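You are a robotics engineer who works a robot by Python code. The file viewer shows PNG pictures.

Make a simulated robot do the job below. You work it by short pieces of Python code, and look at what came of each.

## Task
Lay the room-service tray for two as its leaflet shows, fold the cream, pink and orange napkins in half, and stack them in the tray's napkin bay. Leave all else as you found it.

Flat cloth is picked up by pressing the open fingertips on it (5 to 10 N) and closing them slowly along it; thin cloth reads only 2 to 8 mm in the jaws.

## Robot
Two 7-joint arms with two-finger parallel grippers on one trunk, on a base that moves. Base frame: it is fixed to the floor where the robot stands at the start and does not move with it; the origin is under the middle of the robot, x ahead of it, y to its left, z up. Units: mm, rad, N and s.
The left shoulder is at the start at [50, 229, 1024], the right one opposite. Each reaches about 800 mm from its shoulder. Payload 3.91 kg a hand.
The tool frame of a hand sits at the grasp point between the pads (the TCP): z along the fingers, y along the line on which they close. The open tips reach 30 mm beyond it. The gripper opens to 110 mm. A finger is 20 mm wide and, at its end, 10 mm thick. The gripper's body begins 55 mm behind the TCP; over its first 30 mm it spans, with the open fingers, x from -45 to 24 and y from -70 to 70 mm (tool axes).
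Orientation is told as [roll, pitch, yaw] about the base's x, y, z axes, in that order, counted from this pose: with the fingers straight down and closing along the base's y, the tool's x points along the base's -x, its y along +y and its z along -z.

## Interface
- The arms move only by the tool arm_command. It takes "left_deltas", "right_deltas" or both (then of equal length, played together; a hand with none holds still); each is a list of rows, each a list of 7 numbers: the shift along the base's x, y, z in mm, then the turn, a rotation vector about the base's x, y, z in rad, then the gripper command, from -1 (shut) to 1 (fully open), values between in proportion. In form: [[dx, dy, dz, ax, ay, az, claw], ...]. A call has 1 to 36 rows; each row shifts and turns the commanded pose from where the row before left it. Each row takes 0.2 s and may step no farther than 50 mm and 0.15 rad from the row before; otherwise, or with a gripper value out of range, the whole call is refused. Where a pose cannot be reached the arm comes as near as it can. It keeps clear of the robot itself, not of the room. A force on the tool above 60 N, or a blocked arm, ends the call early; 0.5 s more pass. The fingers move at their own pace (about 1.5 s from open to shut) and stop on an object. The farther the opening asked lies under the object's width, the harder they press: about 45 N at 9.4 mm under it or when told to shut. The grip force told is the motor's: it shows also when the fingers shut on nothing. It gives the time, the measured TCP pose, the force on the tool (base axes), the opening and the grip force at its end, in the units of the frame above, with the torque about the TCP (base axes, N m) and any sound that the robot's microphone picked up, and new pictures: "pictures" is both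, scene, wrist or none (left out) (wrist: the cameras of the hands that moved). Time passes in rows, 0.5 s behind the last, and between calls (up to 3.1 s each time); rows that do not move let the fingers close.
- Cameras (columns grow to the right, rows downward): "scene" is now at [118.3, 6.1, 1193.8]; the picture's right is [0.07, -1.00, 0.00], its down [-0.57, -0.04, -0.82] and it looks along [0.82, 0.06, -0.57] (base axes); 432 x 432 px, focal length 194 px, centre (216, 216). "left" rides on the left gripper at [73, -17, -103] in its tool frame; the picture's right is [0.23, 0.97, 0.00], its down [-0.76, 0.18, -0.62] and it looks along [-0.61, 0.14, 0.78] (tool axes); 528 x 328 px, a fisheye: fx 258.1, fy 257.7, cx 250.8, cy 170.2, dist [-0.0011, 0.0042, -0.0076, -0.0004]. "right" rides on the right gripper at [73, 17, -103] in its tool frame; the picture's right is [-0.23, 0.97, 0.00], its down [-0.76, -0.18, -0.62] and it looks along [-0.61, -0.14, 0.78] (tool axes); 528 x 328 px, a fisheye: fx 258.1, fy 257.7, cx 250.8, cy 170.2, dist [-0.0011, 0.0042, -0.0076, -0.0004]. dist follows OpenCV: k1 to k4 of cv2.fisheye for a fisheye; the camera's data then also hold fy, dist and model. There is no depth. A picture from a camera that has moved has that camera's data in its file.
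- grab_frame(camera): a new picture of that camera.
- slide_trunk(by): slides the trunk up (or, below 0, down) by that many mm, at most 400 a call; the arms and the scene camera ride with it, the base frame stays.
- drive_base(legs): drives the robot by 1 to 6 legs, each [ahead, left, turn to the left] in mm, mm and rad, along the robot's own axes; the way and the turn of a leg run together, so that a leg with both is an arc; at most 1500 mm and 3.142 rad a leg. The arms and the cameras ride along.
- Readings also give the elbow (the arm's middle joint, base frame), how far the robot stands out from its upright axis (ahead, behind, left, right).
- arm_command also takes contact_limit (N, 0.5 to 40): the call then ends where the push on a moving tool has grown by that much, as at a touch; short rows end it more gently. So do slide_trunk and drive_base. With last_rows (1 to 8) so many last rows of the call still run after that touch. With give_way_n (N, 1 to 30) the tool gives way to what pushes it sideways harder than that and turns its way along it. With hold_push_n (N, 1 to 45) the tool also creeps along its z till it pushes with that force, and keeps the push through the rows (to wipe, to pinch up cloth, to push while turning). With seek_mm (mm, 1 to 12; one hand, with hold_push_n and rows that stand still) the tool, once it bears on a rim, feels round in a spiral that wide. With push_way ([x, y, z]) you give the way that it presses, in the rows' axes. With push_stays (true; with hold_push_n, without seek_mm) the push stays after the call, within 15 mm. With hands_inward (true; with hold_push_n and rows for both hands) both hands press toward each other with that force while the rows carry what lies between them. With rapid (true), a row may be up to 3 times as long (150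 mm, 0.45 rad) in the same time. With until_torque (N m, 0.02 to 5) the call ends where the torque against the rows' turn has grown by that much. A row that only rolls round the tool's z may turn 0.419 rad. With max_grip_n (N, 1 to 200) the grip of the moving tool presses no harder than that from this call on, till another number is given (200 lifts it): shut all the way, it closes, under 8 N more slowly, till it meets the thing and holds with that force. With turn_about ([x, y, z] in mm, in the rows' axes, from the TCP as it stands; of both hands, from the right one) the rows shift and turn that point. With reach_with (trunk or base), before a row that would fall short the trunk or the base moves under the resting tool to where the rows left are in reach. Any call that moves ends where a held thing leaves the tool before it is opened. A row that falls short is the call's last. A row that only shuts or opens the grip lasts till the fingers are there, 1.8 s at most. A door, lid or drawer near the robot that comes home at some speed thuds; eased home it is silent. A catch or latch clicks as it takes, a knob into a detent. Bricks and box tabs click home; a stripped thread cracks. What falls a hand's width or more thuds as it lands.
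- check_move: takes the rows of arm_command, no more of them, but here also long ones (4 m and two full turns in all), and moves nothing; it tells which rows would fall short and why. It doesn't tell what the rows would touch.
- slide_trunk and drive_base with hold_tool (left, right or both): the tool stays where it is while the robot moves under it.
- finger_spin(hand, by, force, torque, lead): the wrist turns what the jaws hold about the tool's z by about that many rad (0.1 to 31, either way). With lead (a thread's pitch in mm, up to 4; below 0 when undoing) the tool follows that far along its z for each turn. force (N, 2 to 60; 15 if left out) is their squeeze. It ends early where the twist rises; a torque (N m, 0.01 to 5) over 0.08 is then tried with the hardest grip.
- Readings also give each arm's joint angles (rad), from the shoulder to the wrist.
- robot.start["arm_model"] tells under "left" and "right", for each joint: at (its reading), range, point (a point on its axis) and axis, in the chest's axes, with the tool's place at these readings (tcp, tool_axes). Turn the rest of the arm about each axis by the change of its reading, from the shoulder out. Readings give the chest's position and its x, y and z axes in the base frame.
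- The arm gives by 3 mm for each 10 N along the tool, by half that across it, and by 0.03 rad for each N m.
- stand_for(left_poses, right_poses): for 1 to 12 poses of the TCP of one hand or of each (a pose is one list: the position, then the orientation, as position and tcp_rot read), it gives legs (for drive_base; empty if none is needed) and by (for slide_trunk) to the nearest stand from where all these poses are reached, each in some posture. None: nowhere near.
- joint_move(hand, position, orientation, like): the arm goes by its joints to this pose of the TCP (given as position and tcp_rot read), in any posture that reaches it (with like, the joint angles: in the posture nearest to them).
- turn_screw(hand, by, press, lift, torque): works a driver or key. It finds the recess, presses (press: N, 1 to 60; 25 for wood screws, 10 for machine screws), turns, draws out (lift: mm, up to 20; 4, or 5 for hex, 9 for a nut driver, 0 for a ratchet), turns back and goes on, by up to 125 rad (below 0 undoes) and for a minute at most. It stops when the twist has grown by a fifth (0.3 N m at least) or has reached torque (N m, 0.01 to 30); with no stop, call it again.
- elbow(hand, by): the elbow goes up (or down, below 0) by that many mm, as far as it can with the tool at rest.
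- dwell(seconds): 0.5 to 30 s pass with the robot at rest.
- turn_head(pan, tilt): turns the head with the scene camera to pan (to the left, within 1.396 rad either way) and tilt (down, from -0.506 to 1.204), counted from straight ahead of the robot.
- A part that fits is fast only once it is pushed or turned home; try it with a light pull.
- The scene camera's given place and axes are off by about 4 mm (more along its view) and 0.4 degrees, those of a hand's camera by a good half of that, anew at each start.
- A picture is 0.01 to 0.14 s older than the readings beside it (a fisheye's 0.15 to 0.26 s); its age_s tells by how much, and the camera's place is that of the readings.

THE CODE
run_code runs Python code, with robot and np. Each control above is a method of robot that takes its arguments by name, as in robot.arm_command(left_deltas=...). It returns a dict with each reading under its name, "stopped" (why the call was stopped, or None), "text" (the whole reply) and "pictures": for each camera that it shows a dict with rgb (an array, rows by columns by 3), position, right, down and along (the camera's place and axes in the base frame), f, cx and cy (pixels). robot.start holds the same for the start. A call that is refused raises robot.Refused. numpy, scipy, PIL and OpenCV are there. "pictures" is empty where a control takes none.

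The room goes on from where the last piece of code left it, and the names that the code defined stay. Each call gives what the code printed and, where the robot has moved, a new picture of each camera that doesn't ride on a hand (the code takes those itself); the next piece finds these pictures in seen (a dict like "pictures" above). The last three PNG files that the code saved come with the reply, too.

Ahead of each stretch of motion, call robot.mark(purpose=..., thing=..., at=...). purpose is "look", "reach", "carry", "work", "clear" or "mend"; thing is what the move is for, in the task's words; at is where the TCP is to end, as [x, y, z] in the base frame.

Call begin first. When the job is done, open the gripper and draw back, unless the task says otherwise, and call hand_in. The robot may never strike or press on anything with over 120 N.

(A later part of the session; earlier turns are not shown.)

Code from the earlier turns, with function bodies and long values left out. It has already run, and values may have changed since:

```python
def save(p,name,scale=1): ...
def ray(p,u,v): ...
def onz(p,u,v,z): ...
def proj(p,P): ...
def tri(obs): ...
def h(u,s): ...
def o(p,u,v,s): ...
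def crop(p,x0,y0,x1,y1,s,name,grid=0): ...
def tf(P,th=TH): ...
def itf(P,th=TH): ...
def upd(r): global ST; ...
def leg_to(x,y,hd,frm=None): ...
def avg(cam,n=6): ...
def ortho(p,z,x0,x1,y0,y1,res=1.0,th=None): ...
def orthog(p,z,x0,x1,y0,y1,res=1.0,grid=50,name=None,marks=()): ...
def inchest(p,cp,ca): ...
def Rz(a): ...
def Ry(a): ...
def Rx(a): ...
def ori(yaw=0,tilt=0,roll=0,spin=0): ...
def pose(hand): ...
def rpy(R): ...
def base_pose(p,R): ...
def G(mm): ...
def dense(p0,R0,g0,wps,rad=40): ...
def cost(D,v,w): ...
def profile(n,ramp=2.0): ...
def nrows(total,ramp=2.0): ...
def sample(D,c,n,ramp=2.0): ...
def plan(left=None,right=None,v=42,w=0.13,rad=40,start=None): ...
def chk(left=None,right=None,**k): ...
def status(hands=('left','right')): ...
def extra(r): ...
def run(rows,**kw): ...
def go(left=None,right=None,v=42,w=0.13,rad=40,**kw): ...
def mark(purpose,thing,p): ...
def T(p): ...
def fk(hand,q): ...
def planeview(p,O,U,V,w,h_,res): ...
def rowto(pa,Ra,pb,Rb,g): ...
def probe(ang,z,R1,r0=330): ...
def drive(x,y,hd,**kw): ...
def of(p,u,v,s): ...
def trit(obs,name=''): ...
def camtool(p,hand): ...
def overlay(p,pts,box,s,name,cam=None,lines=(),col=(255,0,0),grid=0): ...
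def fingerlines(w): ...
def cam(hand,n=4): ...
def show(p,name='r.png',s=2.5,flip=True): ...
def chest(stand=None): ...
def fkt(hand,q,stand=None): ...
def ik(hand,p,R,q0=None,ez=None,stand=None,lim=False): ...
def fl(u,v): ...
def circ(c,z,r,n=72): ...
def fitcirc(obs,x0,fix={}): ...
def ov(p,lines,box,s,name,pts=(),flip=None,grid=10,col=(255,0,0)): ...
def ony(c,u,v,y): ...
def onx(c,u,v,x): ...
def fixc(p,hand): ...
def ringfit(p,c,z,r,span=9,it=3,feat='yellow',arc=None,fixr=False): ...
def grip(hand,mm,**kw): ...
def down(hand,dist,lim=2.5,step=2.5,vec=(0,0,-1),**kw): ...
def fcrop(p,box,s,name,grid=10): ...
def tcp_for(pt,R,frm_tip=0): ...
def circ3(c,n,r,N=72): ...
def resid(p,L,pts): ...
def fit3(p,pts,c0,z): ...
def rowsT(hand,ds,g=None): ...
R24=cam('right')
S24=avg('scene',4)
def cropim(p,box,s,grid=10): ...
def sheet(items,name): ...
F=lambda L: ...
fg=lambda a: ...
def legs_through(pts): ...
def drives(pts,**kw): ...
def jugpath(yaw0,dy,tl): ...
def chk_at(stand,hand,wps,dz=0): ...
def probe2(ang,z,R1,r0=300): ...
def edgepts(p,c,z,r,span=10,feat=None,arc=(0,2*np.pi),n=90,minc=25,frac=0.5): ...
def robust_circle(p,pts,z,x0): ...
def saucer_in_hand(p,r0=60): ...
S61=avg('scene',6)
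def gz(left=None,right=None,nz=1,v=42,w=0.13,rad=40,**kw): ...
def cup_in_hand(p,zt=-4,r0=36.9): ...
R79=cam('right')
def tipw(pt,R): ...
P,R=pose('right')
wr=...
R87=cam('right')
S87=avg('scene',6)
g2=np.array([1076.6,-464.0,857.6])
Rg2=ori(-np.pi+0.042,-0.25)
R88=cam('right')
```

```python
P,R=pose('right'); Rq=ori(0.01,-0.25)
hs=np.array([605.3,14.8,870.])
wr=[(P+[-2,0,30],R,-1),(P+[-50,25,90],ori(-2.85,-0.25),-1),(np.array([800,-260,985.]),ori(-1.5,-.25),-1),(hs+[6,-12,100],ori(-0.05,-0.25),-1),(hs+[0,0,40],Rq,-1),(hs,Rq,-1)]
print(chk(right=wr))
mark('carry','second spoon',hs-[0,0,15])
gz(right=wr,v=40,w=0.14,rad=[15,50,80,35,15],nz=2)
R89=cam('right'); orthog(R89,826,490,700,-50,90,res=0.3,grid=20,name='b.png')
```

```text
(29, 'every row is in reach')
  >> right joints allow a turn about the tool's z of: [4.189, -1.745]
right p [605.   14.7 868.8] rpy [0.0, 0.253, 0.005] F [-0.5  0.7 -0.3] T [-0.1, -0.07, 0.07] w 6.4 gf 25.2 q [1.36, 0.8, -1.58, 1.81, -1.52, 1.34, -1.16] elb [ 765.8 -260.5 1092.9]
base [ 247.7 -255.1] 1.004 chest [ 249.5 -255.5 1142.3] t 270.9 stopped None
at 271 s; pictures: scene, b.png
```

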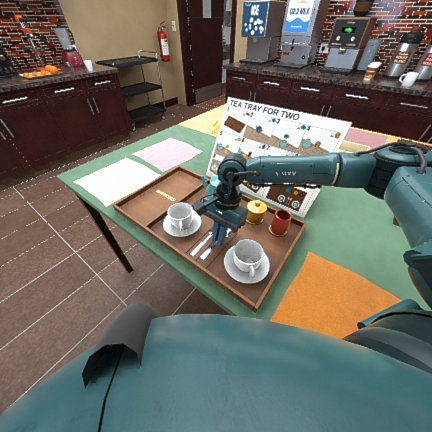

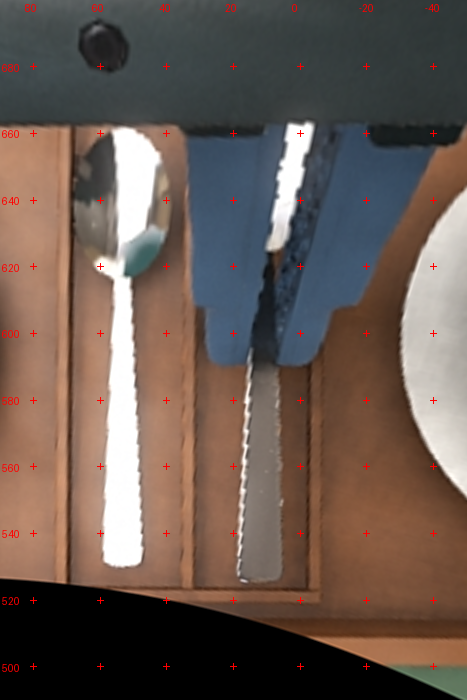

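```python
r=run(rowsT('right',[[0.2,0.3,-4],[0.2,0.2,-3.5]]+[[0,0,-1.8]]*8),contact_limit=2.2); status(['right'])
if r['stopped'] and pose('right')[0][2]<858:
    mark('clear','second spoon',pose('right')[0]+[0,0,40])
    run({'right_deltas':[[0,0,0,0,0,0,G(12.5)]]*2},max_grip_n=200); status(['right'])
R90=cam('right'); show(R90,'a.png',2.2)
```

```text
>> right joints allow a turn about the tool's z of: [4.189, -1.745]
  >> stopped in row 8 (right hand): the force on the tool changed by as much as was asked; the commanded pose now lies on the row's line, as far along as the tool got
STOPPED stopped in row 8 (right hand): the force on the tool changed by as much as was asked; the commanded pose now lies on the row's line, as far along as the tool got
right p [606.2  15.4 854.9] rpy [0.0, 0.253, 0.005] F [-0.8  0.6  0.9] T [-0.12, -0.15, 0.07] w 6.4 gf 25.4 q [1.33, 0.79, -1.59, 1.8, -1.54, 1.32, -1.17] elb [ 765.6 -259.2 1087. ]
base [ 247.7 -255.1] 1.004 chest [ 249.5 -255.6 1142.3] t 273.0 stopped stopped in row 8 (right hand): the force on the tool changed by as much as was asked; the commanded pose now lies on the row's line, as far along as the tool got
  >> right joints allow a turn about the tool's z of: [4.189, -1.745]
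right p [606.3  15.2 854.9] rpy [0.0, 0.253, 0.005] F [-0.8  0.5  0.5] T [-0.1, -0.11, 0.07] w 12.5 gf 0.0 q [1.33, 0.79, -1.59, 1.8, -1.54, 1.32, -1.17] elb [ 765.6 -259.2 1087. ]
base [ 247.7 -255.1] 1.004 chest [ 249.5 -255.6 1142.3] t 273.5 stopped None
at 274 s; pictures: scene, a.png
```

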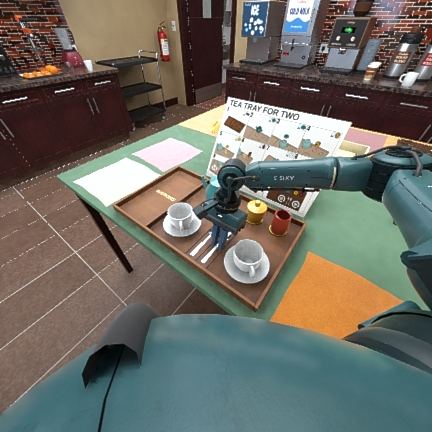

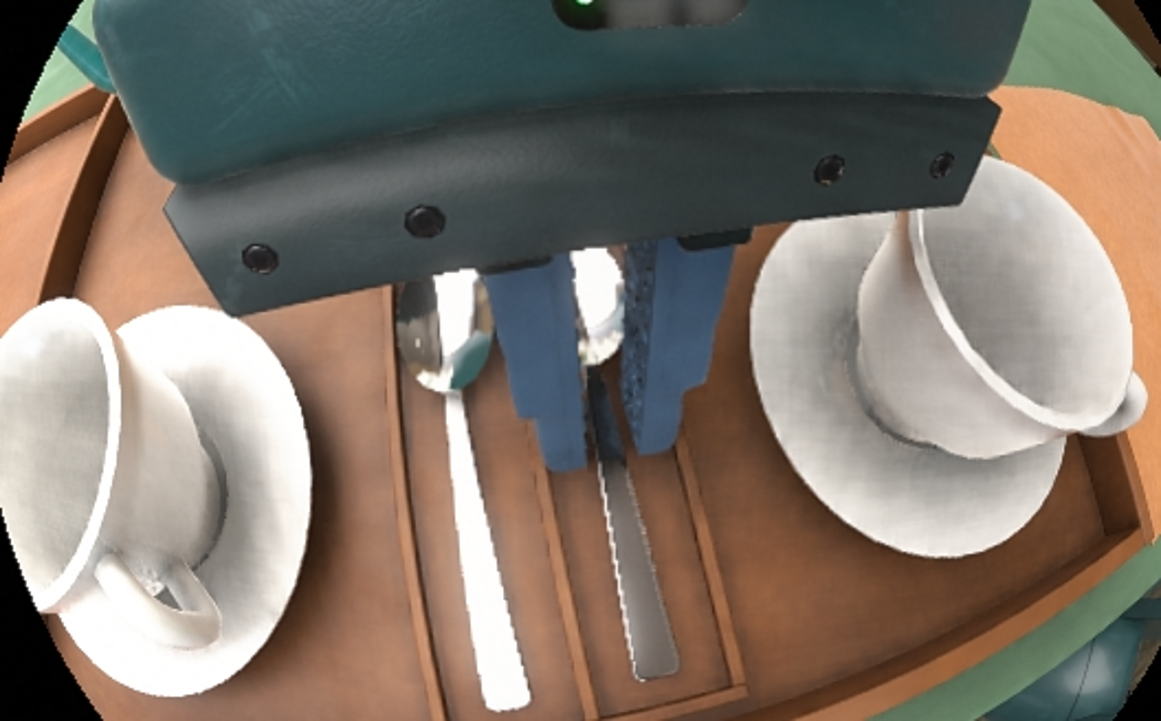

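```python
for nm in ['S24','R24','L61','S87']: print(nm,tf(np.array(globals()[nm]['position'])))
a=orthog(S24,823,460,1060,380,760,res=0.9,grid=50); b=orthog(S87,823,460,1060,380,760,res=0.9,grid=50); c=orthog(R24,816,460,1060,380,760,res=0.9,grid=50)
sheet([a,b,c],'a.png')
a=orthog(R79,816,470,780,-480,-160,res=0.5,grid=50); b=orthog(S61,823,470,780,-480,-160,res=0.5,grid=50)
sheet([a,b],'b.png')
```

```text
S24 [ 359.5  116.6 1199.8]
R24 [ 657.8  294.3 1080.5]
L61 [ 363.   285.  1118.7]
S87 [ 330.3 -181.5 1295.2]
at 274 s; pictures: a.png, b.png
```

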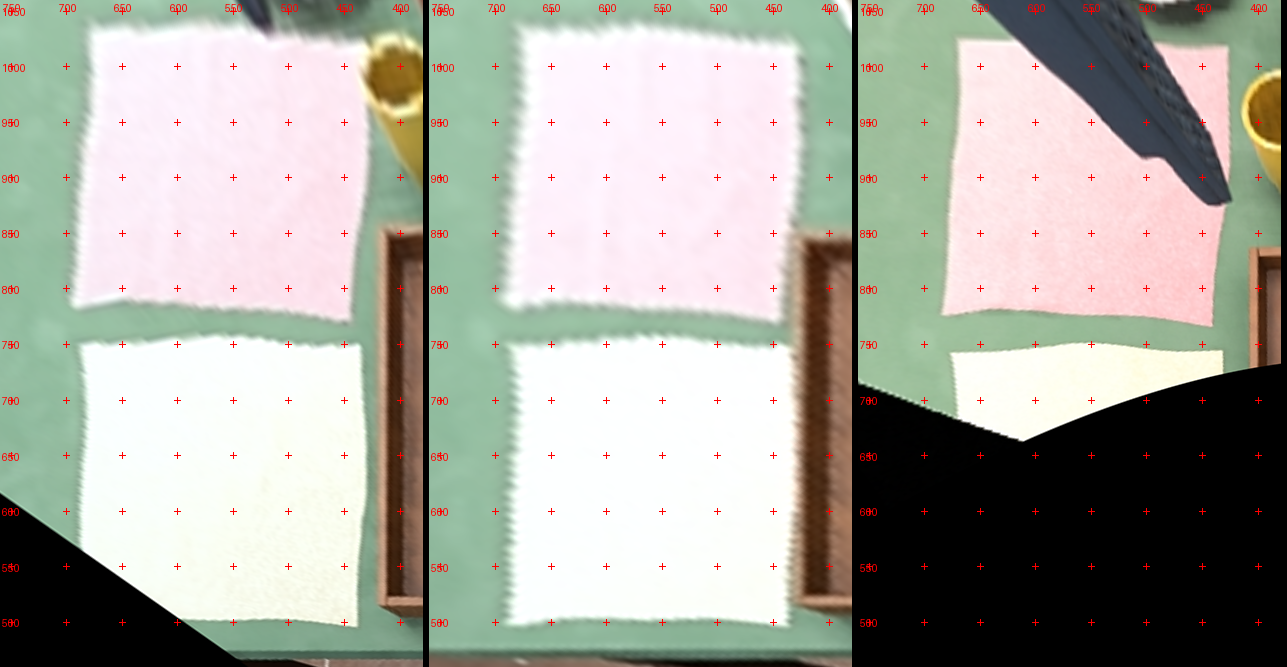

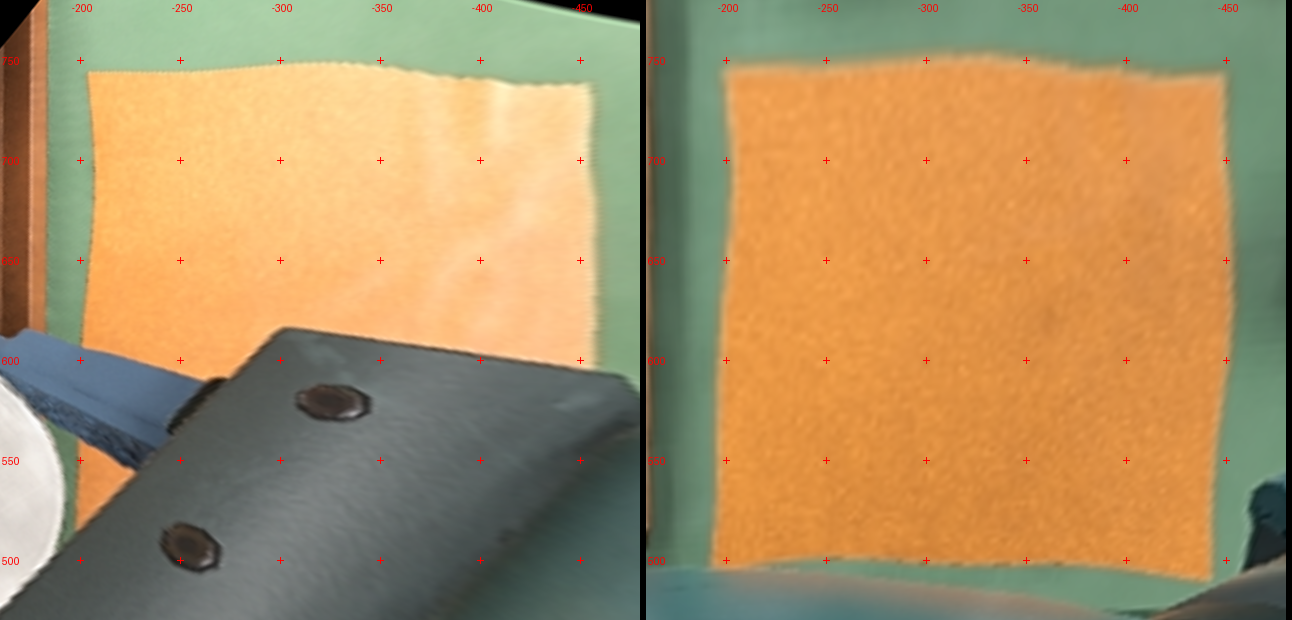

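```python
def RN(yaw=0,tilt=0,roll=0): return Rz(yaw)@Rx(roll)@ori(0,tilt)
def W(pt,R): return (tcp_for(pt,R,0),R)
def seq(x_near,y_near,x_far,y_far,tilt,roll=-0.6):
    yaw=np.arctan2(y_far-y_near,x_far-x_near); R0=RN(yaw,tilt); R1=RN(0,tilt,-0.2); R2=RN(0,tilt,roll)
    out={}
    for h_,(x,y,xb) in (('left',(x_near,y_near,562)),('right',(x_far,y_far,767))):
        out[h_]=[W((x,y,900),R0),W((x,y,816),R0),W((x,y,990),R0),W((xb,250,990),R1),W((xb,255,935),R1),W((xb,352,826),R2),W((xb,400,900),R2)]
    return out
for st in [(255,470,0.5),(255,470,0.35),(255,440,0.6),(255,470,0.65)]:
    for nm,s in (('cream',seq(523,561,729,561,0.0)),('pink',seq(801,564,1003,551,0.3))):
        print(st,nm,[chk_at(st,h_,s[h_]) for h_ in ('left','right')])
```

```text
(255, 470, 0.5) cream ["left hand would fall short: row 4, 5, 6 (row 4: the arm would meet the robot's body; short by 188.0 mm and 0.122 rad; another posture of the arm reach", 'every row is in reach']
(255, 470, 0.5) pink ['left hand would fall short: row 1, 2, 3, 4, 5, 6, 7 (row 1: the arm would meet the other arm; short by 95.0 mm and 0.07 rad; another posture of the ar', 'every row is in reach']
(255, 470, 0.35) cream ['left hand would fall short: row 4, 5, 6 (row 4: the arm would meet the other arm; short by 118.0 mm and 0.07 rad; another posture of the arm reaches t', 'every row is in reach']
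(255, 470, 0.35) pink ['left hand would fall short: row 4, 5, 6, 7 (row 4: the arm would meet the other arm; short by 375.0 mm and 0.209 rad; another posture of the arm reach', 'right hand would fall short: row 1, 2, 3 (row 1: the arm is stretched; short by 21.0 mm and 0.052 rad; another posture of the arm reaches the last pos']
(255, 440, 0.6) cream ["left hand would fall short: row 4, 5, 6 (row 4: the arm would meet the robot's body; short by 183.0 mm and 0.122 rad; another posture of the arm reach", 'every row is in reach']
(255, 440, 0.6) pink ['left hand would fall short: row 1, 2, 3, 4, 5, 6, 7 (row 1: the arm would meet the other arm; short by 121.0 mm and 0.122 rad; another posture of the ', 'every row is in reach']
(255, 470, 0.65) cream ["left hand would fall short: row 4, 5, 6 (row 4: the arm would meet the robot's body; short by 240.0 mm and 0.157 rad; another posture of the arm reach", 'every row is in reach']
(255, 470, 0.65) pink ['left hand would fall short: row 1, 2, 3, 4, 5, 6, 7 (row 1: the arm would meet the other arm; short by 166.0 mm and 0.157 rad; the last pose is in rea', 'every row is in reach']
at 274 s; pictures: scene
```

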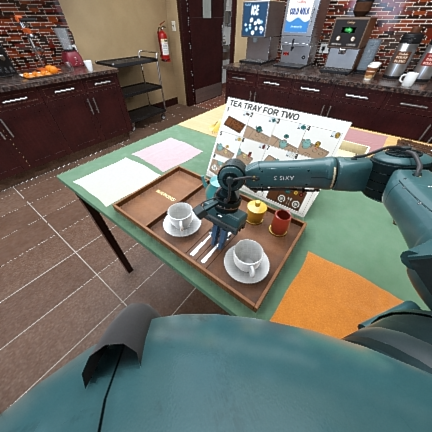

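```python
def chk2_at(stand,wl,wr,dz=0,n=260):
    c,A=chest(); cs,As=chest((stand[0],stand[1],stand[2],c[2]+dz)); M=A@As.T; rows={}
    for hand,wps in(('left',wl),('right',wr)):
        p,R=pose(hand); rr=[]
        for w_ in wps:
            p2=c+M@(np.array(w_[0],float)-cs); R2=M@w_[1]; rr.append(rowto(p,R,p2,R2,0)); p,R=p2,R2
        rows[hand+'_deltas']=rr
    return robot.check_move(**rows)['text'][:n]
def seq2(near,far,tilt,roll=-0.6):
    s=seq(*near,*far,tilt,roll); return s['right'],s['left']   # left = far, right = near
for st in [(255,470,-0.25),(255,470,-0.1),(255,470,-0.4),(240,470,-0.25)]:
    for nm,s in (('cream',seq2((523,561),(729,561),0.0)),('pink',seq2((801,564),(1003,551),0.36))):
        print(st,nm,chk2_at(st,*s))
```

```text
(255, 470, -0.25) cream every row is in reach
(255, 470, -0.25) pink right hand would fall short: row 1, 2, 3 (row 1: joint 2 at its end (1 is at the shoulder); short by 21.0 mm and 0.07 rad; another posture of the arm reaches the last pose; with reach_with the robot looks for a place from which the rows are in reach)
(255, 470, -0.1) cream every row is in reach
(255, 470, -0.1) pink left hand would fall short: row 1, 2, 3 (row 1: the arm is stretched; short by 4.0 mm and 0.0 rad; another posture of the arm reaches the last pose; with reach_with the robot looks for a place from which the rows are in reach)
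right hand would fall short: row 
(255, 470, -0.4) cream right hand would fall short: row 3, 4, 5, 6, 7 (row 3: the arm would meet the other arm; short by 69.0 mm and 0.0 rad; another posture of the arm reaches the last pose; with reach_with the robot looks for a place from which the rows are in reach)
(255, 470, -0.4) pink right hand would fall short: row 1, 2, 3, 4 (row 1: joint 2 at its end (1 is at the shoulder); short by 79.0 mm and 0.244 rad; another posture of the arm reaches the last pose; with reach_with the robot looks for a place from which the rows are in reach)
(240, 470, -0.25) cream every row is in reach
(240, 470, -0.25) pink right hand would fall short: row 1, 2, 3 (row 1: joint 2 at its end (1 is at the shoulder); short by 31.0 mm and 0.105 rad; another posture of the arm reaches the last pose; with reach_with the robot looks for a place from which the rows are in reach)
at 274 s; pictures: scene
```

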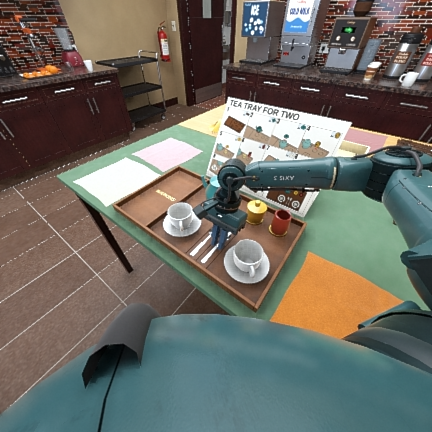

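```python
for st,tl in [((260,478,-0.15),0.36),((260,478,-0.15),0.42),((260,478,-0.1),0.42),((260,478,-0.2),0.42)]:
    print(st,tl,chk2_at(st,*seq2((801,564),(1003,551),tl),n=200))
    print('   cream',chk2_at(st,*seq2((523,561),(729,561),0.0),n=200))
for st,tl in [((260,478,0.5),0.3),((260,478,0.5),0.25),((260,478,0.6),0.3)]:
    s=seq(801,564,1003,551,tl); print(st,tl,chk2_at(st,s['left'][:3],s['right'][:3],n=200))
print(robot.start['arm_model']['right'])
```

```text
(260, 478, -0.15) 0.36 left hand would fall short: row 2 (row 2: the arm would meet the other arm; short by 5.0 mm and 0.0 rad; another posture of the arm reaches the last pose; with reach_with the robot looks for a place f
   cream every row is in reach
(260, 478, -0.15) 0.42 right hand would fall short: row 4, 5, 6 (row 4: joint 4 at its end (1 is at the shoulder); short by 26.0 mm and 0.017 rad; another posture of the arm reaches the last pose; with reach_with the robot 
   cream every row is in reach
(260, 478, -0.1) 0.42 left hand would fall short: row 2 (row 2: the arm would meet the other arm; short by 5.0 mm and 0.0 rad; another posture of the arm reaches the last pose; with reach_with the robot looks for a place f
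   cream every row is in reach
(260, 478, -0.2) 0.42 right hand would fall short: row 4, 5 (row 4: joint 4 at its end (1 is at the shoulder); short by 12.0 mm and 0.0 rad; another posture of the arm reaches the last pose; with reach_with the robot looks
   cream right hand would fall short: row 3, 4 (row 3: the arm would meet the robot's body; short by 73.0 mm and 0.0 rad; another posture of the arm reaches the last pose; with reach_with the robot looks for a
(260, 478, 0.5) 0.3 every row is in reach
(260, 478, 0.5) 0.25 every row is in reach
(260, 478, 0.6) 0.3 left hand would fall short: row 1, 2, 3 (row 1: joint 2 at its end (1 is at the shoulder); short by 5.0 mm and 0.0 rad; no clear posture reaches the last pose from here; it does with the base 71.0 mm 
{'at': [1.94604, 0.80582, -1.5605, 1.99299, -1.21091, 1.71758, -1.91655], 'range': [[-1.15192, 2.96706], [-0.40143, 2.56563], [-2.56563, 2.56563], [0.03491, 2.51327], [-2.86234, 2.86234], [-2.00713, 2.00713], [-3.00197, 3.00197]], 'point': [[50.0, -164.6, 0.0], [50.0, -229.0, 0.0], [109.9, -296.1, 23.6], [263.1, -438.8, 84.2], [313.4, -357.2, 105.0], [383.7, -168.1, 134.8], [383.5, -168.0, 79.8]], 'axis': [[0.0, -1.0, 0.0], [0.3665, 0.0, -0.9304], [0.6444, -0.7214, 0.2538], [-0.3733, -0.0071, 0.9277], [0.3447, 0.9273, 0.1458], [-0.9376, 0.3478, 0.005], [-0.0048, 0.0013, -1.0]], 'slides': [False, False, False, False, False, False, False], 'tcp': [382.8, -167.8, -55.2], 'tool_axes': [[-0.9999, 0.0095, 0.0048], [0.0095, 1.0, 0.0012], [-0.0048, 0.0013, -1.0]]}
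at 274 s; pictures: scene
```

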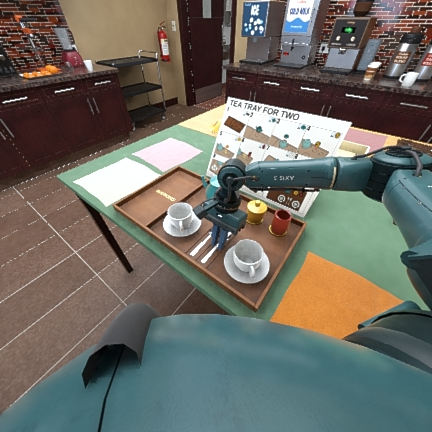

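```python
for st in [(245,300,0.45),(230,300,0.35),(215,300,0.3),(230,330,0.3),(200,300,0.45)]:
    s=seq(523,561,729,561,0.0); print(st,'cream',chk2_at(st,s['left'],s['right'],n=170))
    s=seq(523,561,729,561,0.25); print(st,'  tilted',chk2_at(st,s['left'][3:],s['right'][3:],n=170))
```

```text
(245, 300, 0.45) cream every row is in reach
(245, 300, 0.45)   tilted every row is in reach
(230, 300, 0.35) cream every row is in reach
(230, 300, 0.35)   tilted every row is in reach
(215, 300, 0.3) cream right hand would fall short: row 1, 2, 3 (row 1: joint 2 at its end (1 is at the shoulder); short by 4.0 mm and 0.0 rad; the last pose is in reach with the trunk moved by
(215, 300, 0.3)   tilted every row is in reach
(230, 330, 0.3) cream every row is in reach
(230, 330, 0.3)   tilted every row is in reach
(200, 300, 0.45) cream every row is in reach
(200, 300, 0.45)   tilted every row is in reach
at 274 s; pictures: scene
```

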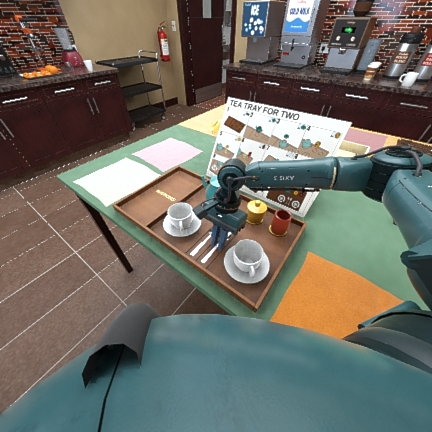

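```python
P,R=pose('right')
mark('clear','second spoon',P+[0,10,160])
go(right=[(P+[5,0,35],R,G(12.5)),(P+[5,10,160],ori(0.3,-0.1),G(45))],rad=12)
S91=avg('scene',6); R91=cam('right')
C=(235,320,0.45)
mark('reach','cream napkin',[729,561,846])
drive(*C)
S92=avg('scene',6)
show(R91,'a.png',2.2)
orthog(S92,823,460,1060,200,760,res=0.7,grid=50,name='b.png')
```

```text
>> right joints allow a turn about the tool's z of: [4.363, -1.571]
right p [ 610.6   25.3 1015.1] rpy [0.002, 0.096, 0.299] F [-0.4  0.1  0.2] T [-0.02, -0.06, 0.04] w 45.3 gf 0.0 q [1.63, 0.73, -1.45, 1.83, -1.39, 1.69, -1.32] elb [ 762.2 -235.  1159. ]
base [ 247.7 -255.1] 1.004 chest [ 249.5 -255.5 1142.3] t 275.2 stopped None
left p [ 432.1  831.6 1030.6] rpy [0.0, -0.166, 0.354] F [ 0.2 -0.   0.1] T [0.0, 0.04, 0.0] w 110.1 gf 0.0 q [1.43, 1.4, -1.16, 2.03, 1.58, -1.68, 0.53] elb [ 114.2  855.1 1140.1]
right p [ 688.4  370.6 1015.3] rpy [0.002, 0.098, -0.26] F [-0.5  0.6  0.4] T [-0.1, -0.06, 0.04] w 45.3 gf 0.0 q [1.63, 0.73, -1.45, 1.82, -1.39, 1.69, -1.32] elb [ 679.6   70.3 1159. ]
base [233.5 321.1] 0.445 chest [ 233.3  323.3 1142.3] t 279.7 stopped None
at 280 s; pictures: scene, a.png, b.png
```

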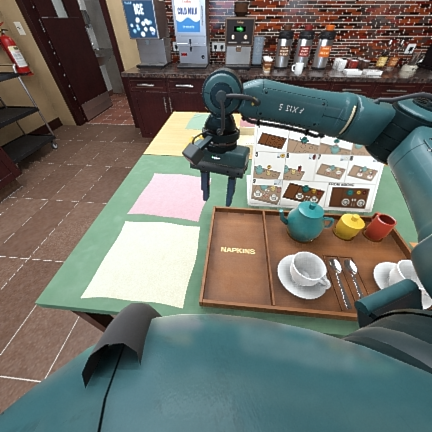

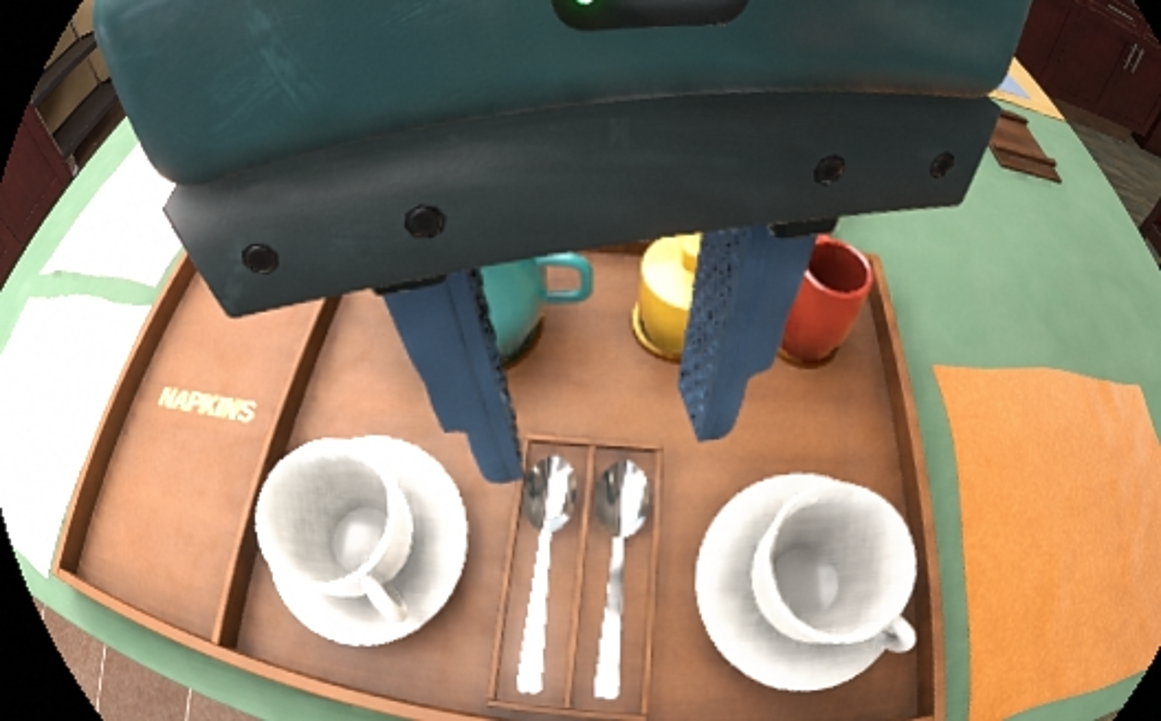

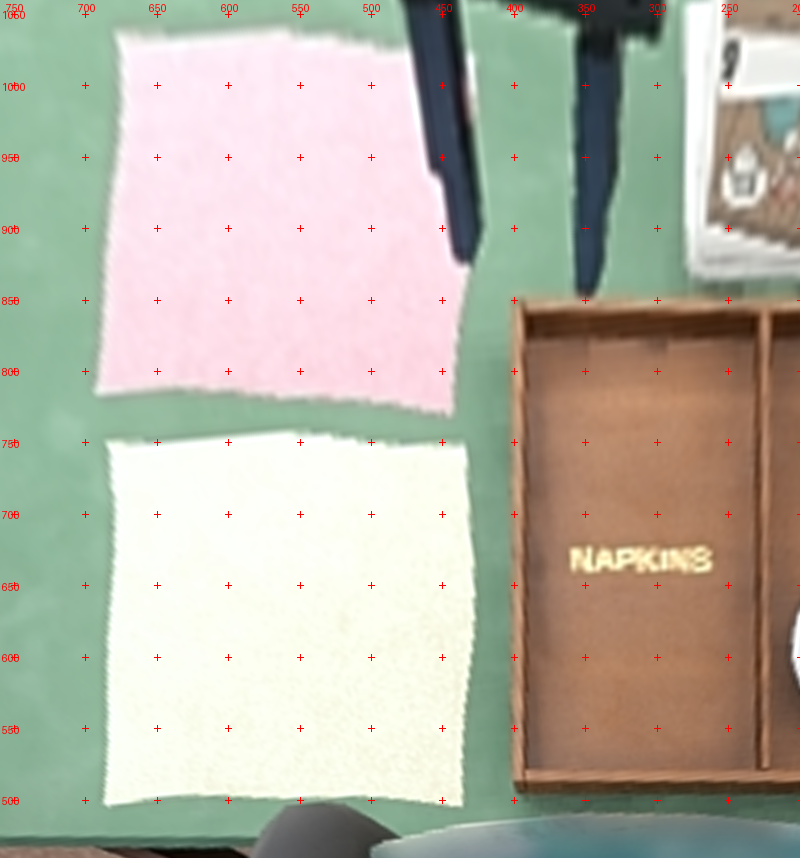

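```python
R0=RN(-0.005,0)
hl=tcp_for((527,561,865),R0); hr=tcp_for((729,560,865),R0)
wl=[(hl+[-15,40,50],R0,G(50)),(hl,R0,G(44))]; wr=[(hr+[-5,-30,55],R0,G(44)),(hr,R0,G(44))]
print(chk(left=wl,right=wr))
mark('reach','cream napkin',hr-[0,0,49])
gz(left=wl,right=wr,v=38,nz=2)
L93=cam('left'); R93=cam('right')
show(L93,'a.png',2.2); 
sheet([orthog(L93,817,460,800,400,720,res=0.55,grid=50),orthog(R93,817,460,800,400,720,res=0.55,grid=50)],'b.png')
```

```text
(10, 'every row is in reach')
  >> left joints allow a turn about the tool's z of: [4.014, -2.094]
  >> right joints allow a turn about the tool's z of: [4.712, -1.222]
left p [526.7 561.7 894.4] rpy [-0.002, 0.0, -0.001] F [0.6 0.1 0.3] T [-0.01, 0.09, 0.0] w 44.6 gf 0.0 q [1.25, 0.58, -1.42, 2.05, 1.32, -1.67, 0.99] elb [ 346.5  801.4 1060. ]
right p [729.  560.2 894.1] rpy [-0.0, -0.002, -0.005] F [-0.3  0.7  0.5] T [-0.1, -0.04, 0.03] w 45.3 gf 0.1 q [1.47, 0.07, -1.59, 1.02, -1.65, 1.49, -1.74] elb [ 656.3  269.3 1109.9]
base [233.6 321.3] 0.445 chest [ 233.6  324.  1142.9] t 282.3 stopped None
at 282 s; pictures: scene, a.png, b.png
```

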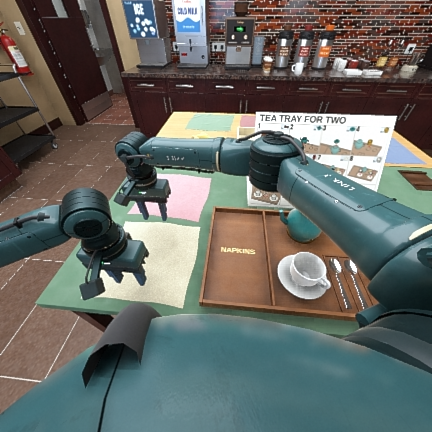

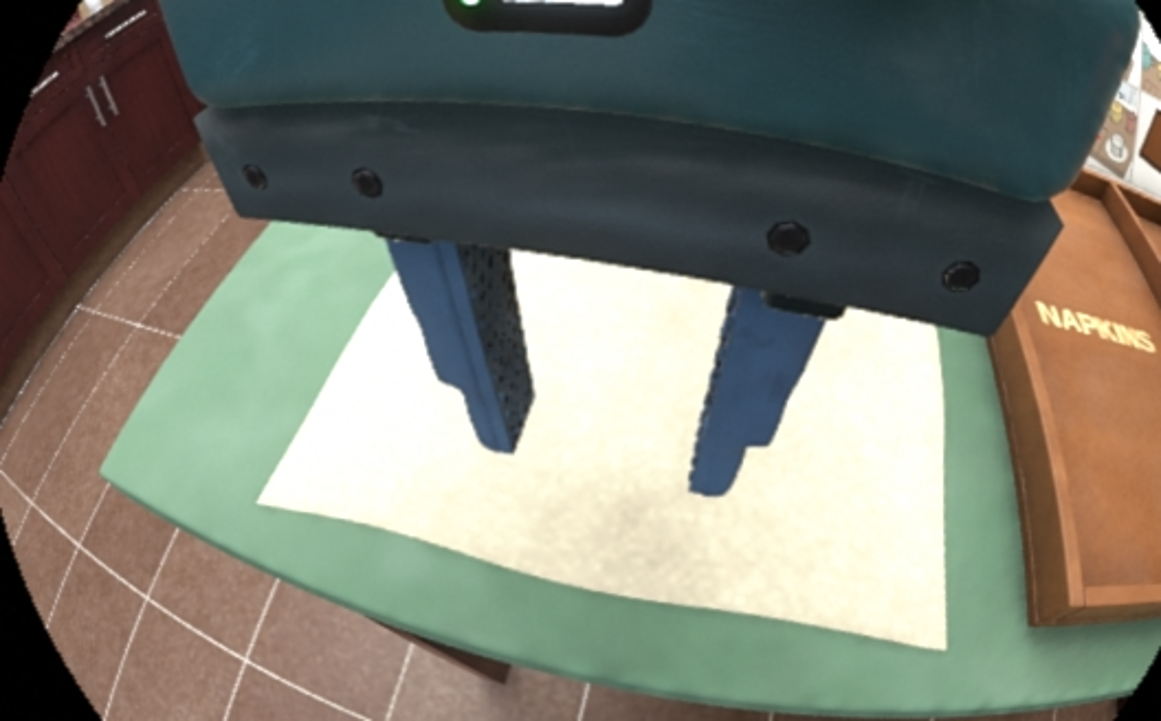

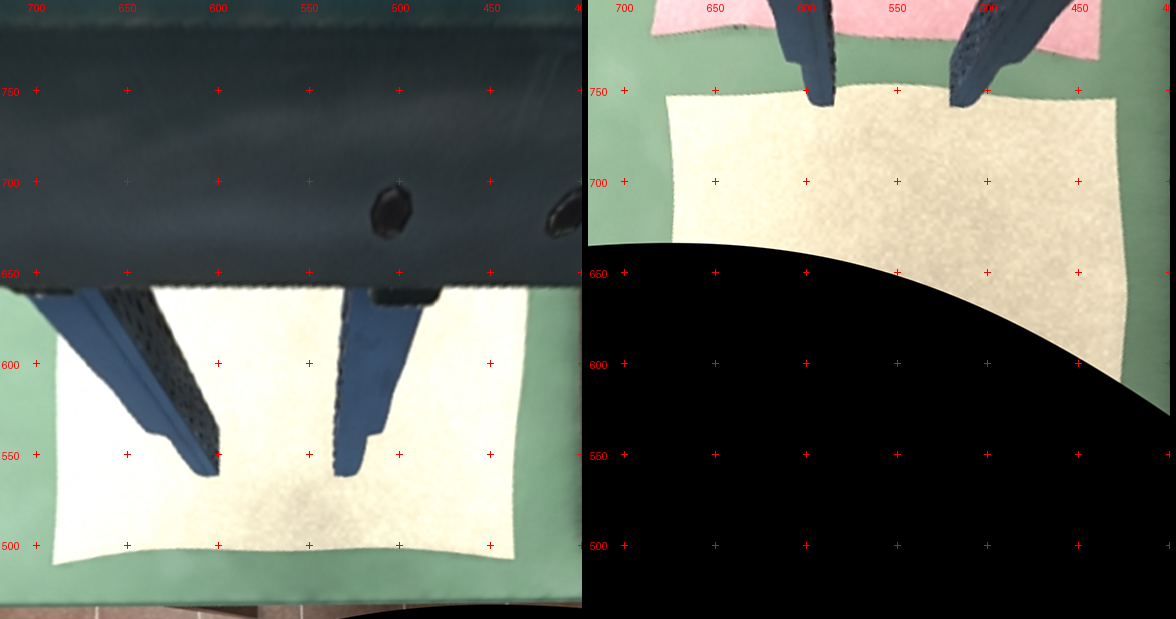

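```python
pl_=tcp_for((522,563.5,828),R0); pr_=tcp_for((730,555,823),R0)
go(left=[(pl_,R0,G(44))],right=[(pr_,R0,G(44))],v=20)
z=[[0,0,0,0,0,0,G(44)]]*7
r=run({'left_deltas':z,'right_deltas':z},hold_push_n=7); status()
L94=cam('left'); R94=cam('right'); show(L94,'a.png',2.0); show(R94,'b.png',2.0)
```

```text
>> left joints allow a turn about the tool's z of: [4.014, -2.269]
  >> right joints allow a turn about the tool's z of: [4.712, -1.222]
left p [522.8 563.9 858.3] rpy [-0.002, 0.0, -0.01] F [ 0.9 -0.   0.5] T [0.01, 0.13, 0.0] w 44.6 gf 0.1 q [1.2, 0.6, -1.48, 2.03, 1.24, -1.59, 0.96] elb [ 338.7  802.1 1047.1]
right p [730.6 555.  853.5] rpy [-0.0, -0.002, -0.005] F [-0.1  0.7  0.2] T [-0.12, -0.01, 0.03] w 45.3 gf 0.1 q [1.4, 0.07, -1.62, 1.0, -1.68, 1.42, -1.76] elb [ 654.6  267.7 1089. ]
base [233.6 321.3] 0.445 chest [ 233.6  324.  1142.5] t 283.8 stopped None
  >> left joints allow a turn about the tool's z of: [4.014, -2.269]
  >> right joints allow a turn about the tool's z of: [4.712, -1.222]
left p [521.8 563.3 850.6] rpy [0.0, -0.002, -0.012] F [ 0.6 -0.5  4.9] T [-0.1, 0.1, 0.01] w 41.9 gf 0.5 q [1.18, 0.6, -1.49, 2.03, 1.22, -1.58, 0.96] elb [ 337.6  801.6 1042.8]
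right p [730.3 555.2 847.4] rpy [-0.004, -0.004, -0.005] F [-0.4  0.7  7.9] T [-0.34, 0.0, 0.02] w 44.3 gf 0.0 q [1.39, 0.06, -1.63, 0.98, -1.68, 1.42, -1.76] elb [ 652.6  270.1 1086.1]
base [233.6 321.3] 0.445 chest [ 232.9  323.3 1142.6] t 285.9 stopped None
at 286 s; pictures: scene, a.png, b.png
```

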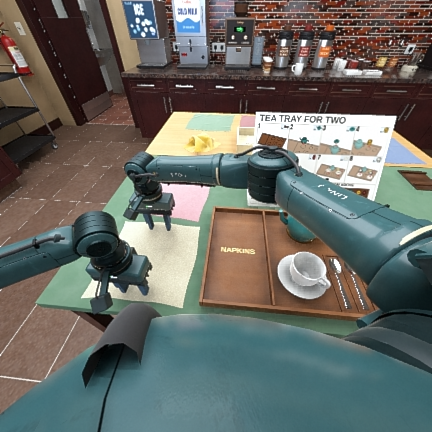

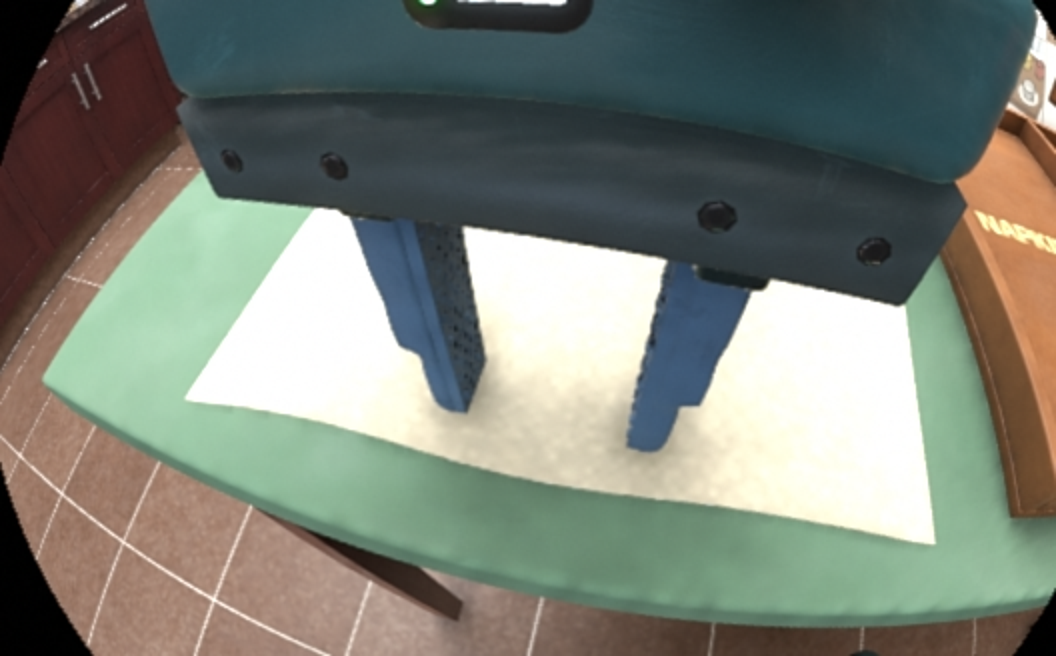

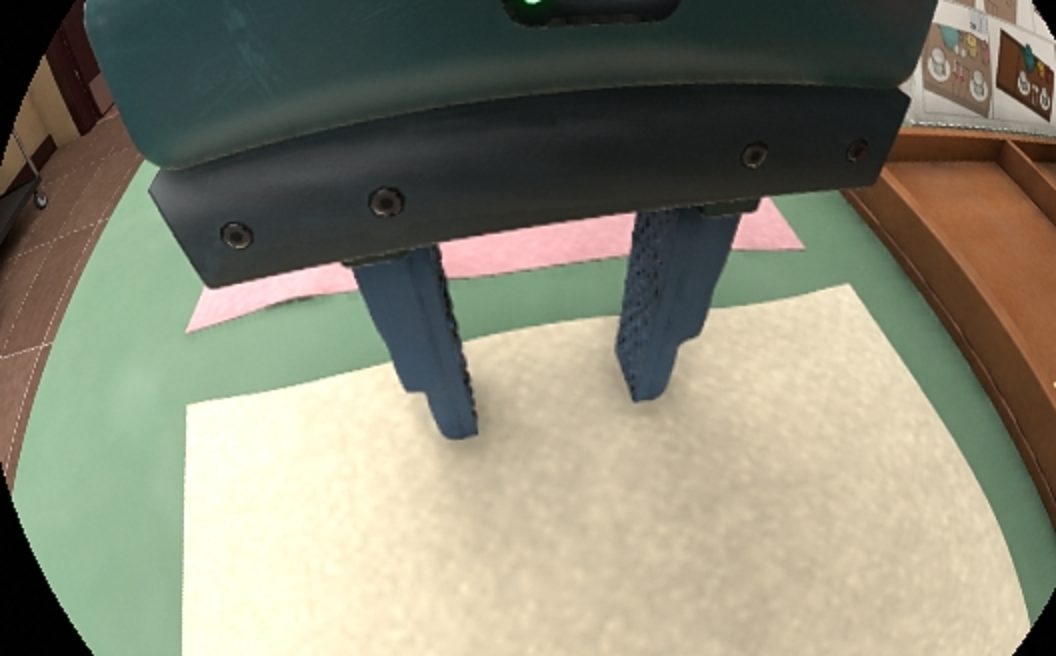

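```python
def rollrows(a,g,n=3,nz=3):
    v=itf(np.array([a/n,0,0.])); return [[0,0,0,float(v[0]),float(v[1]),0,g]]*n+[[0,0,0,0,0,0,g]]*nz
mark('work','cream napkin',pose('right')[0])
r=run({'left_deltas':rollrows(-0.014,G(44)),'right_deltas':rollrows(-0.016,G(44))},hold_push_n=8); status()
```

```text
>> left joints allow a turn about the tool's z of: [4.014, -2.269]
  >> right joints allow a turn about the tool's z of: [4.712, -1.222]
left p [521.8 561.5 850.7] rpy [-0.01, -0.003, -0.01] F [ 0.3 -3.2  7.1] T [0.1, 0.14, 0.02] w 43.4 gf 0.1 q [1.18, 0.6, -1.49, 2.03, 1.23, -1.58, 0.96] elb [ 336.2  801.1 1042. ]
right p [730.4 555.5 847.4] rpy [-0.011, -0.002, -0.003] F [ 0.1 -1.4  7.5] T [0.03, -0.03, 0.02] w 44.2 gf 0.0 q [1.39, 0.05, -1.63, 0.96, -1.68, 1.42, -1.77] elb [ 651.4  272.8 1086.2]
base [233.5 321.2] 0.445 chest [ 232.8  322.9 1142.6] t 287.5 stopped None
at 288 s; pictures: scene
```

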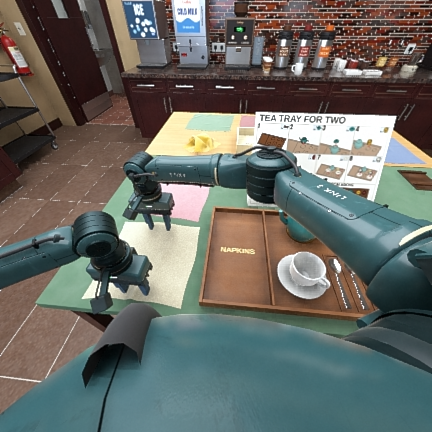

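```python
cl=[[0,0,0,0,0,0,G(w_)] for w_ in np.linspace(40,4,10)]+[[0,0,0,0,0,0,-1.]]*3
r=run({'left_deltas':rollrows(0.007,G(44),2,1)+cl,'right_deltas':rollrows(0.007,G(44),2,1)+cl},hold_push_n=8); status()
L95=cam('left'); R95=cam('right'); show(L95,'a.png',2.0); show(R95,'b.png',2.0)
```

```text
>> left joints allow a turn about the tool's z of: [4.014, -2.269]
  >> right joints allow a turn about the tool's z of: [4.712, -1.222]
left p [521.8 562.9 850.4] rpy [-0.003, -0.004, -0.01] F [0.5 0.7 6.9] T [0.02, 0.09, -0.01] w 1.9 gf 44.9 q [1.18, 0.6, -1.49, 2.03, 1.22, -1.58, 0.96] elb [ 337.2  800.5 1041.9]
right p [729.4 556.  847.2] rpy [-0.005, -0.004, -0.007] F [-0.1  0.7  9.4] T [-0.14, 0.01, 0.01] w 1.9 gf 44.4 q [1.39, 0.06, -1.63, 0.98, -1.68, 1.42, -1.76] elb [ 651.8  271.6 1086.1]
base [233.6 321.3] 0.445 chest [ 232.7  323.4 1142.7] t 293.3 stopped None
at 293 s; pictures: scene, a.png, b.png
```

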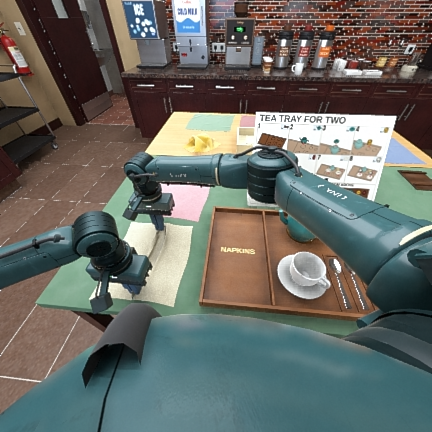

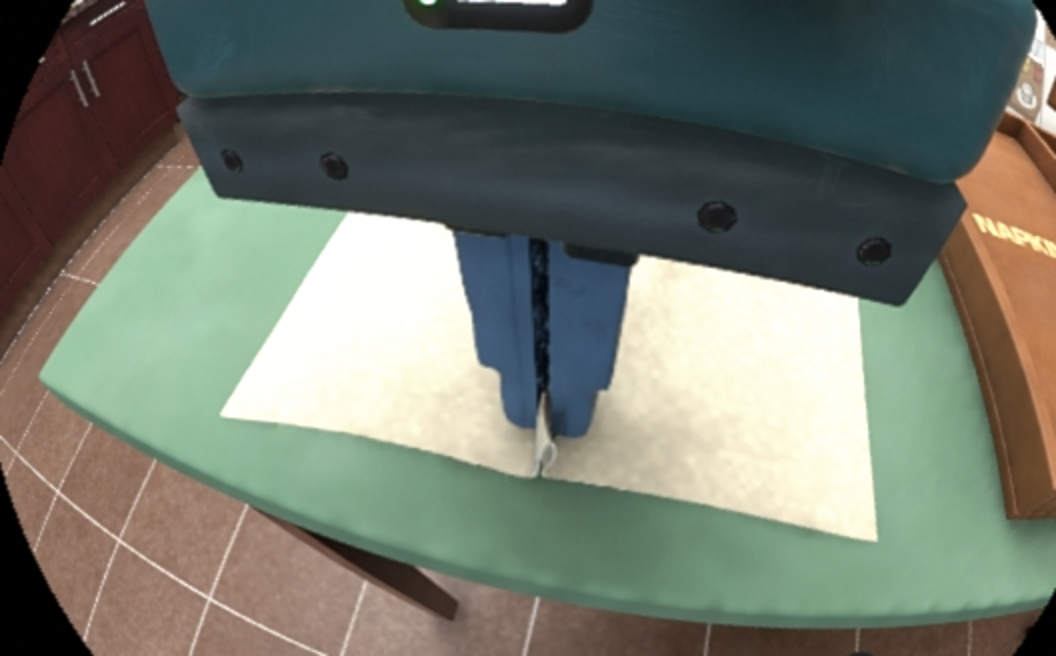

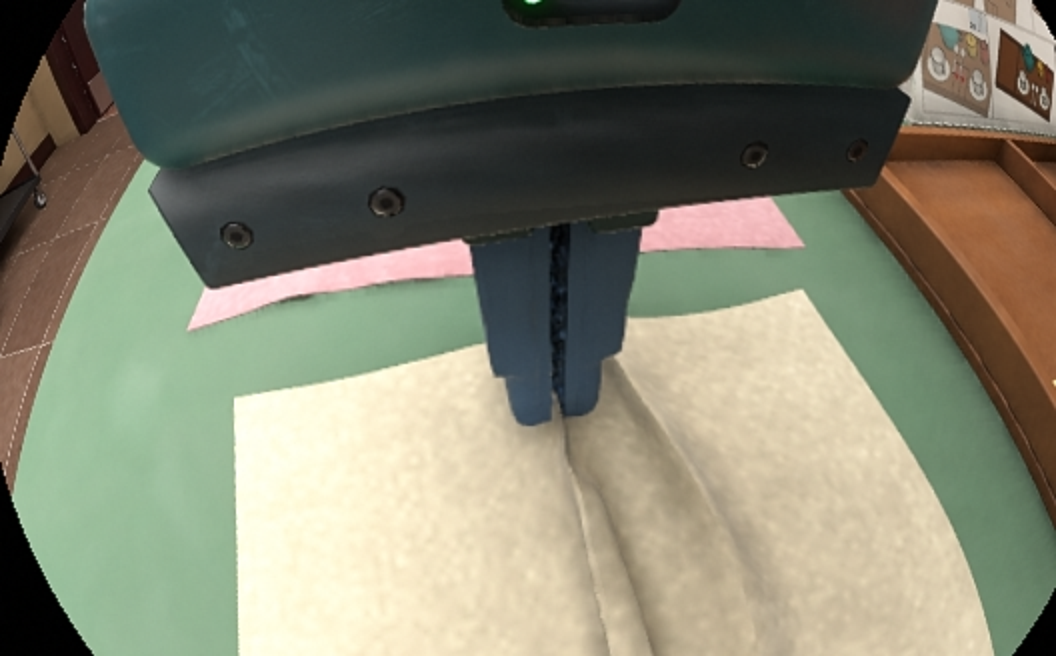

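```python
sheet([orthog(L95,820,470,640,420,710,res=0.42,grid=20),orthog(R95,817,630,800,410,700,res=0.42,grid=20)],'b.png')
print(tf(np.array(L95['position'])),tf(np.array(R95['position'])))
```

```text
[449.8 547.9 952.5] [654.7 573.  949.2]
at 293 s; pictures: b.png
```

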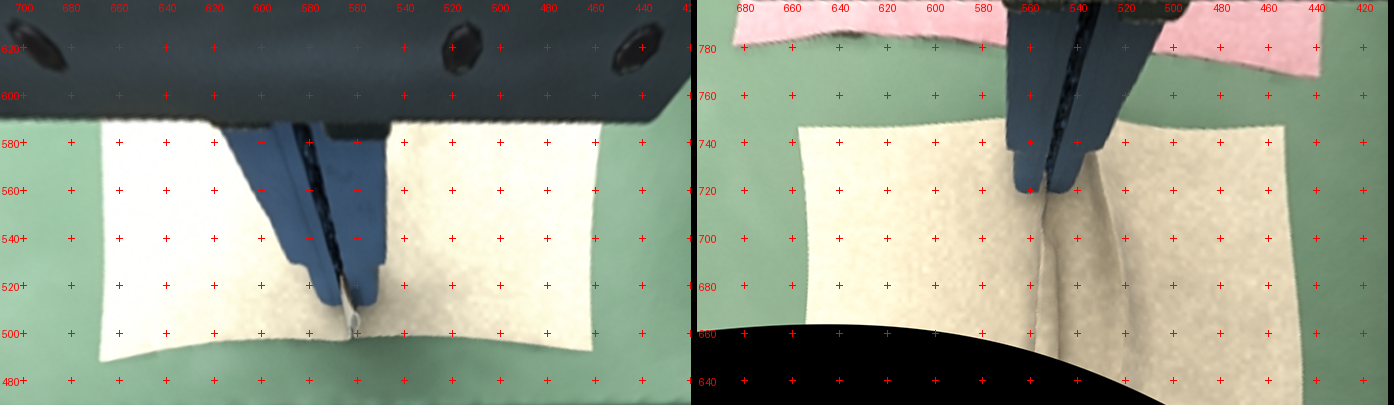

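```python
def both(ds,Rs=None,g=-1.,**kw):
    "ds: shifts of the fingertips from where they are; Rs: world turns about the tips"
    W_={}
    for h_ in('left','right'):
        P,R=pose(h_); tip=P+30*R[:,2]; W_[h_]=[]
        for i,d in enumerate(ds):
            R2=R if Rs is None else Rs[i]@R
            W_[h_].append((tip+np.array(d,float)-30*R2[:,2],R2,g[i] if hasattr(g,'__len__') else g))
    return W_
Wb=both([(0,0,90),(8,-40,152),(40,-300,150)])
print(chk(**Wb))
mark('work','cream napkin',Wb['right'][-1][0])
gz(**Wb,v=26,rad=[40,40],nz=2)
L96=cam('left'); R96=cam('right'); S96=avg('scene',4); show(L96,'a.png',2.0); show(R96,'b.png',2.0)
cropim(S96,(100,100,340,340),4).save('c.png')
```

```text
(12, 'every row is in reach')
  >> left joints allow a turn about the tool's z of: [4.363, -1.571]
  >> right joints allow a turn about the tool's z of: [4.887, -1.047]
left p [562.7 263.1 997.3] rpy [-0.007, -0.005, -0.009] F [ 4.6 -0.  -0.3] T [-0.01, -0.03, 0.0] w 1.9 gf 45.4 q [1.61, -0.37, -1.45, 1.47, 1.59, -1.67, 1.39] elb [ 490.9  554.4 1154.9]
right p [768.7 254.3 992.9] rpy [-0.007, 0.004, -0.005] F [-4.4  0.9  0.6] T [-0.12, 0.12, 0.01] w 1.9 gf 45.0 q [1.6, 1.03, -1.47, 1.8, -1.53, 1.69, -1.92] elb [ 645.6  -16.8 1148. ]
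base [233.6 321.3] 0.445 chest [ 233.9  324.  1141.3] t 297.6 stopped None
at 298 s; pictures: scene, a.png, b.png, c.png
```

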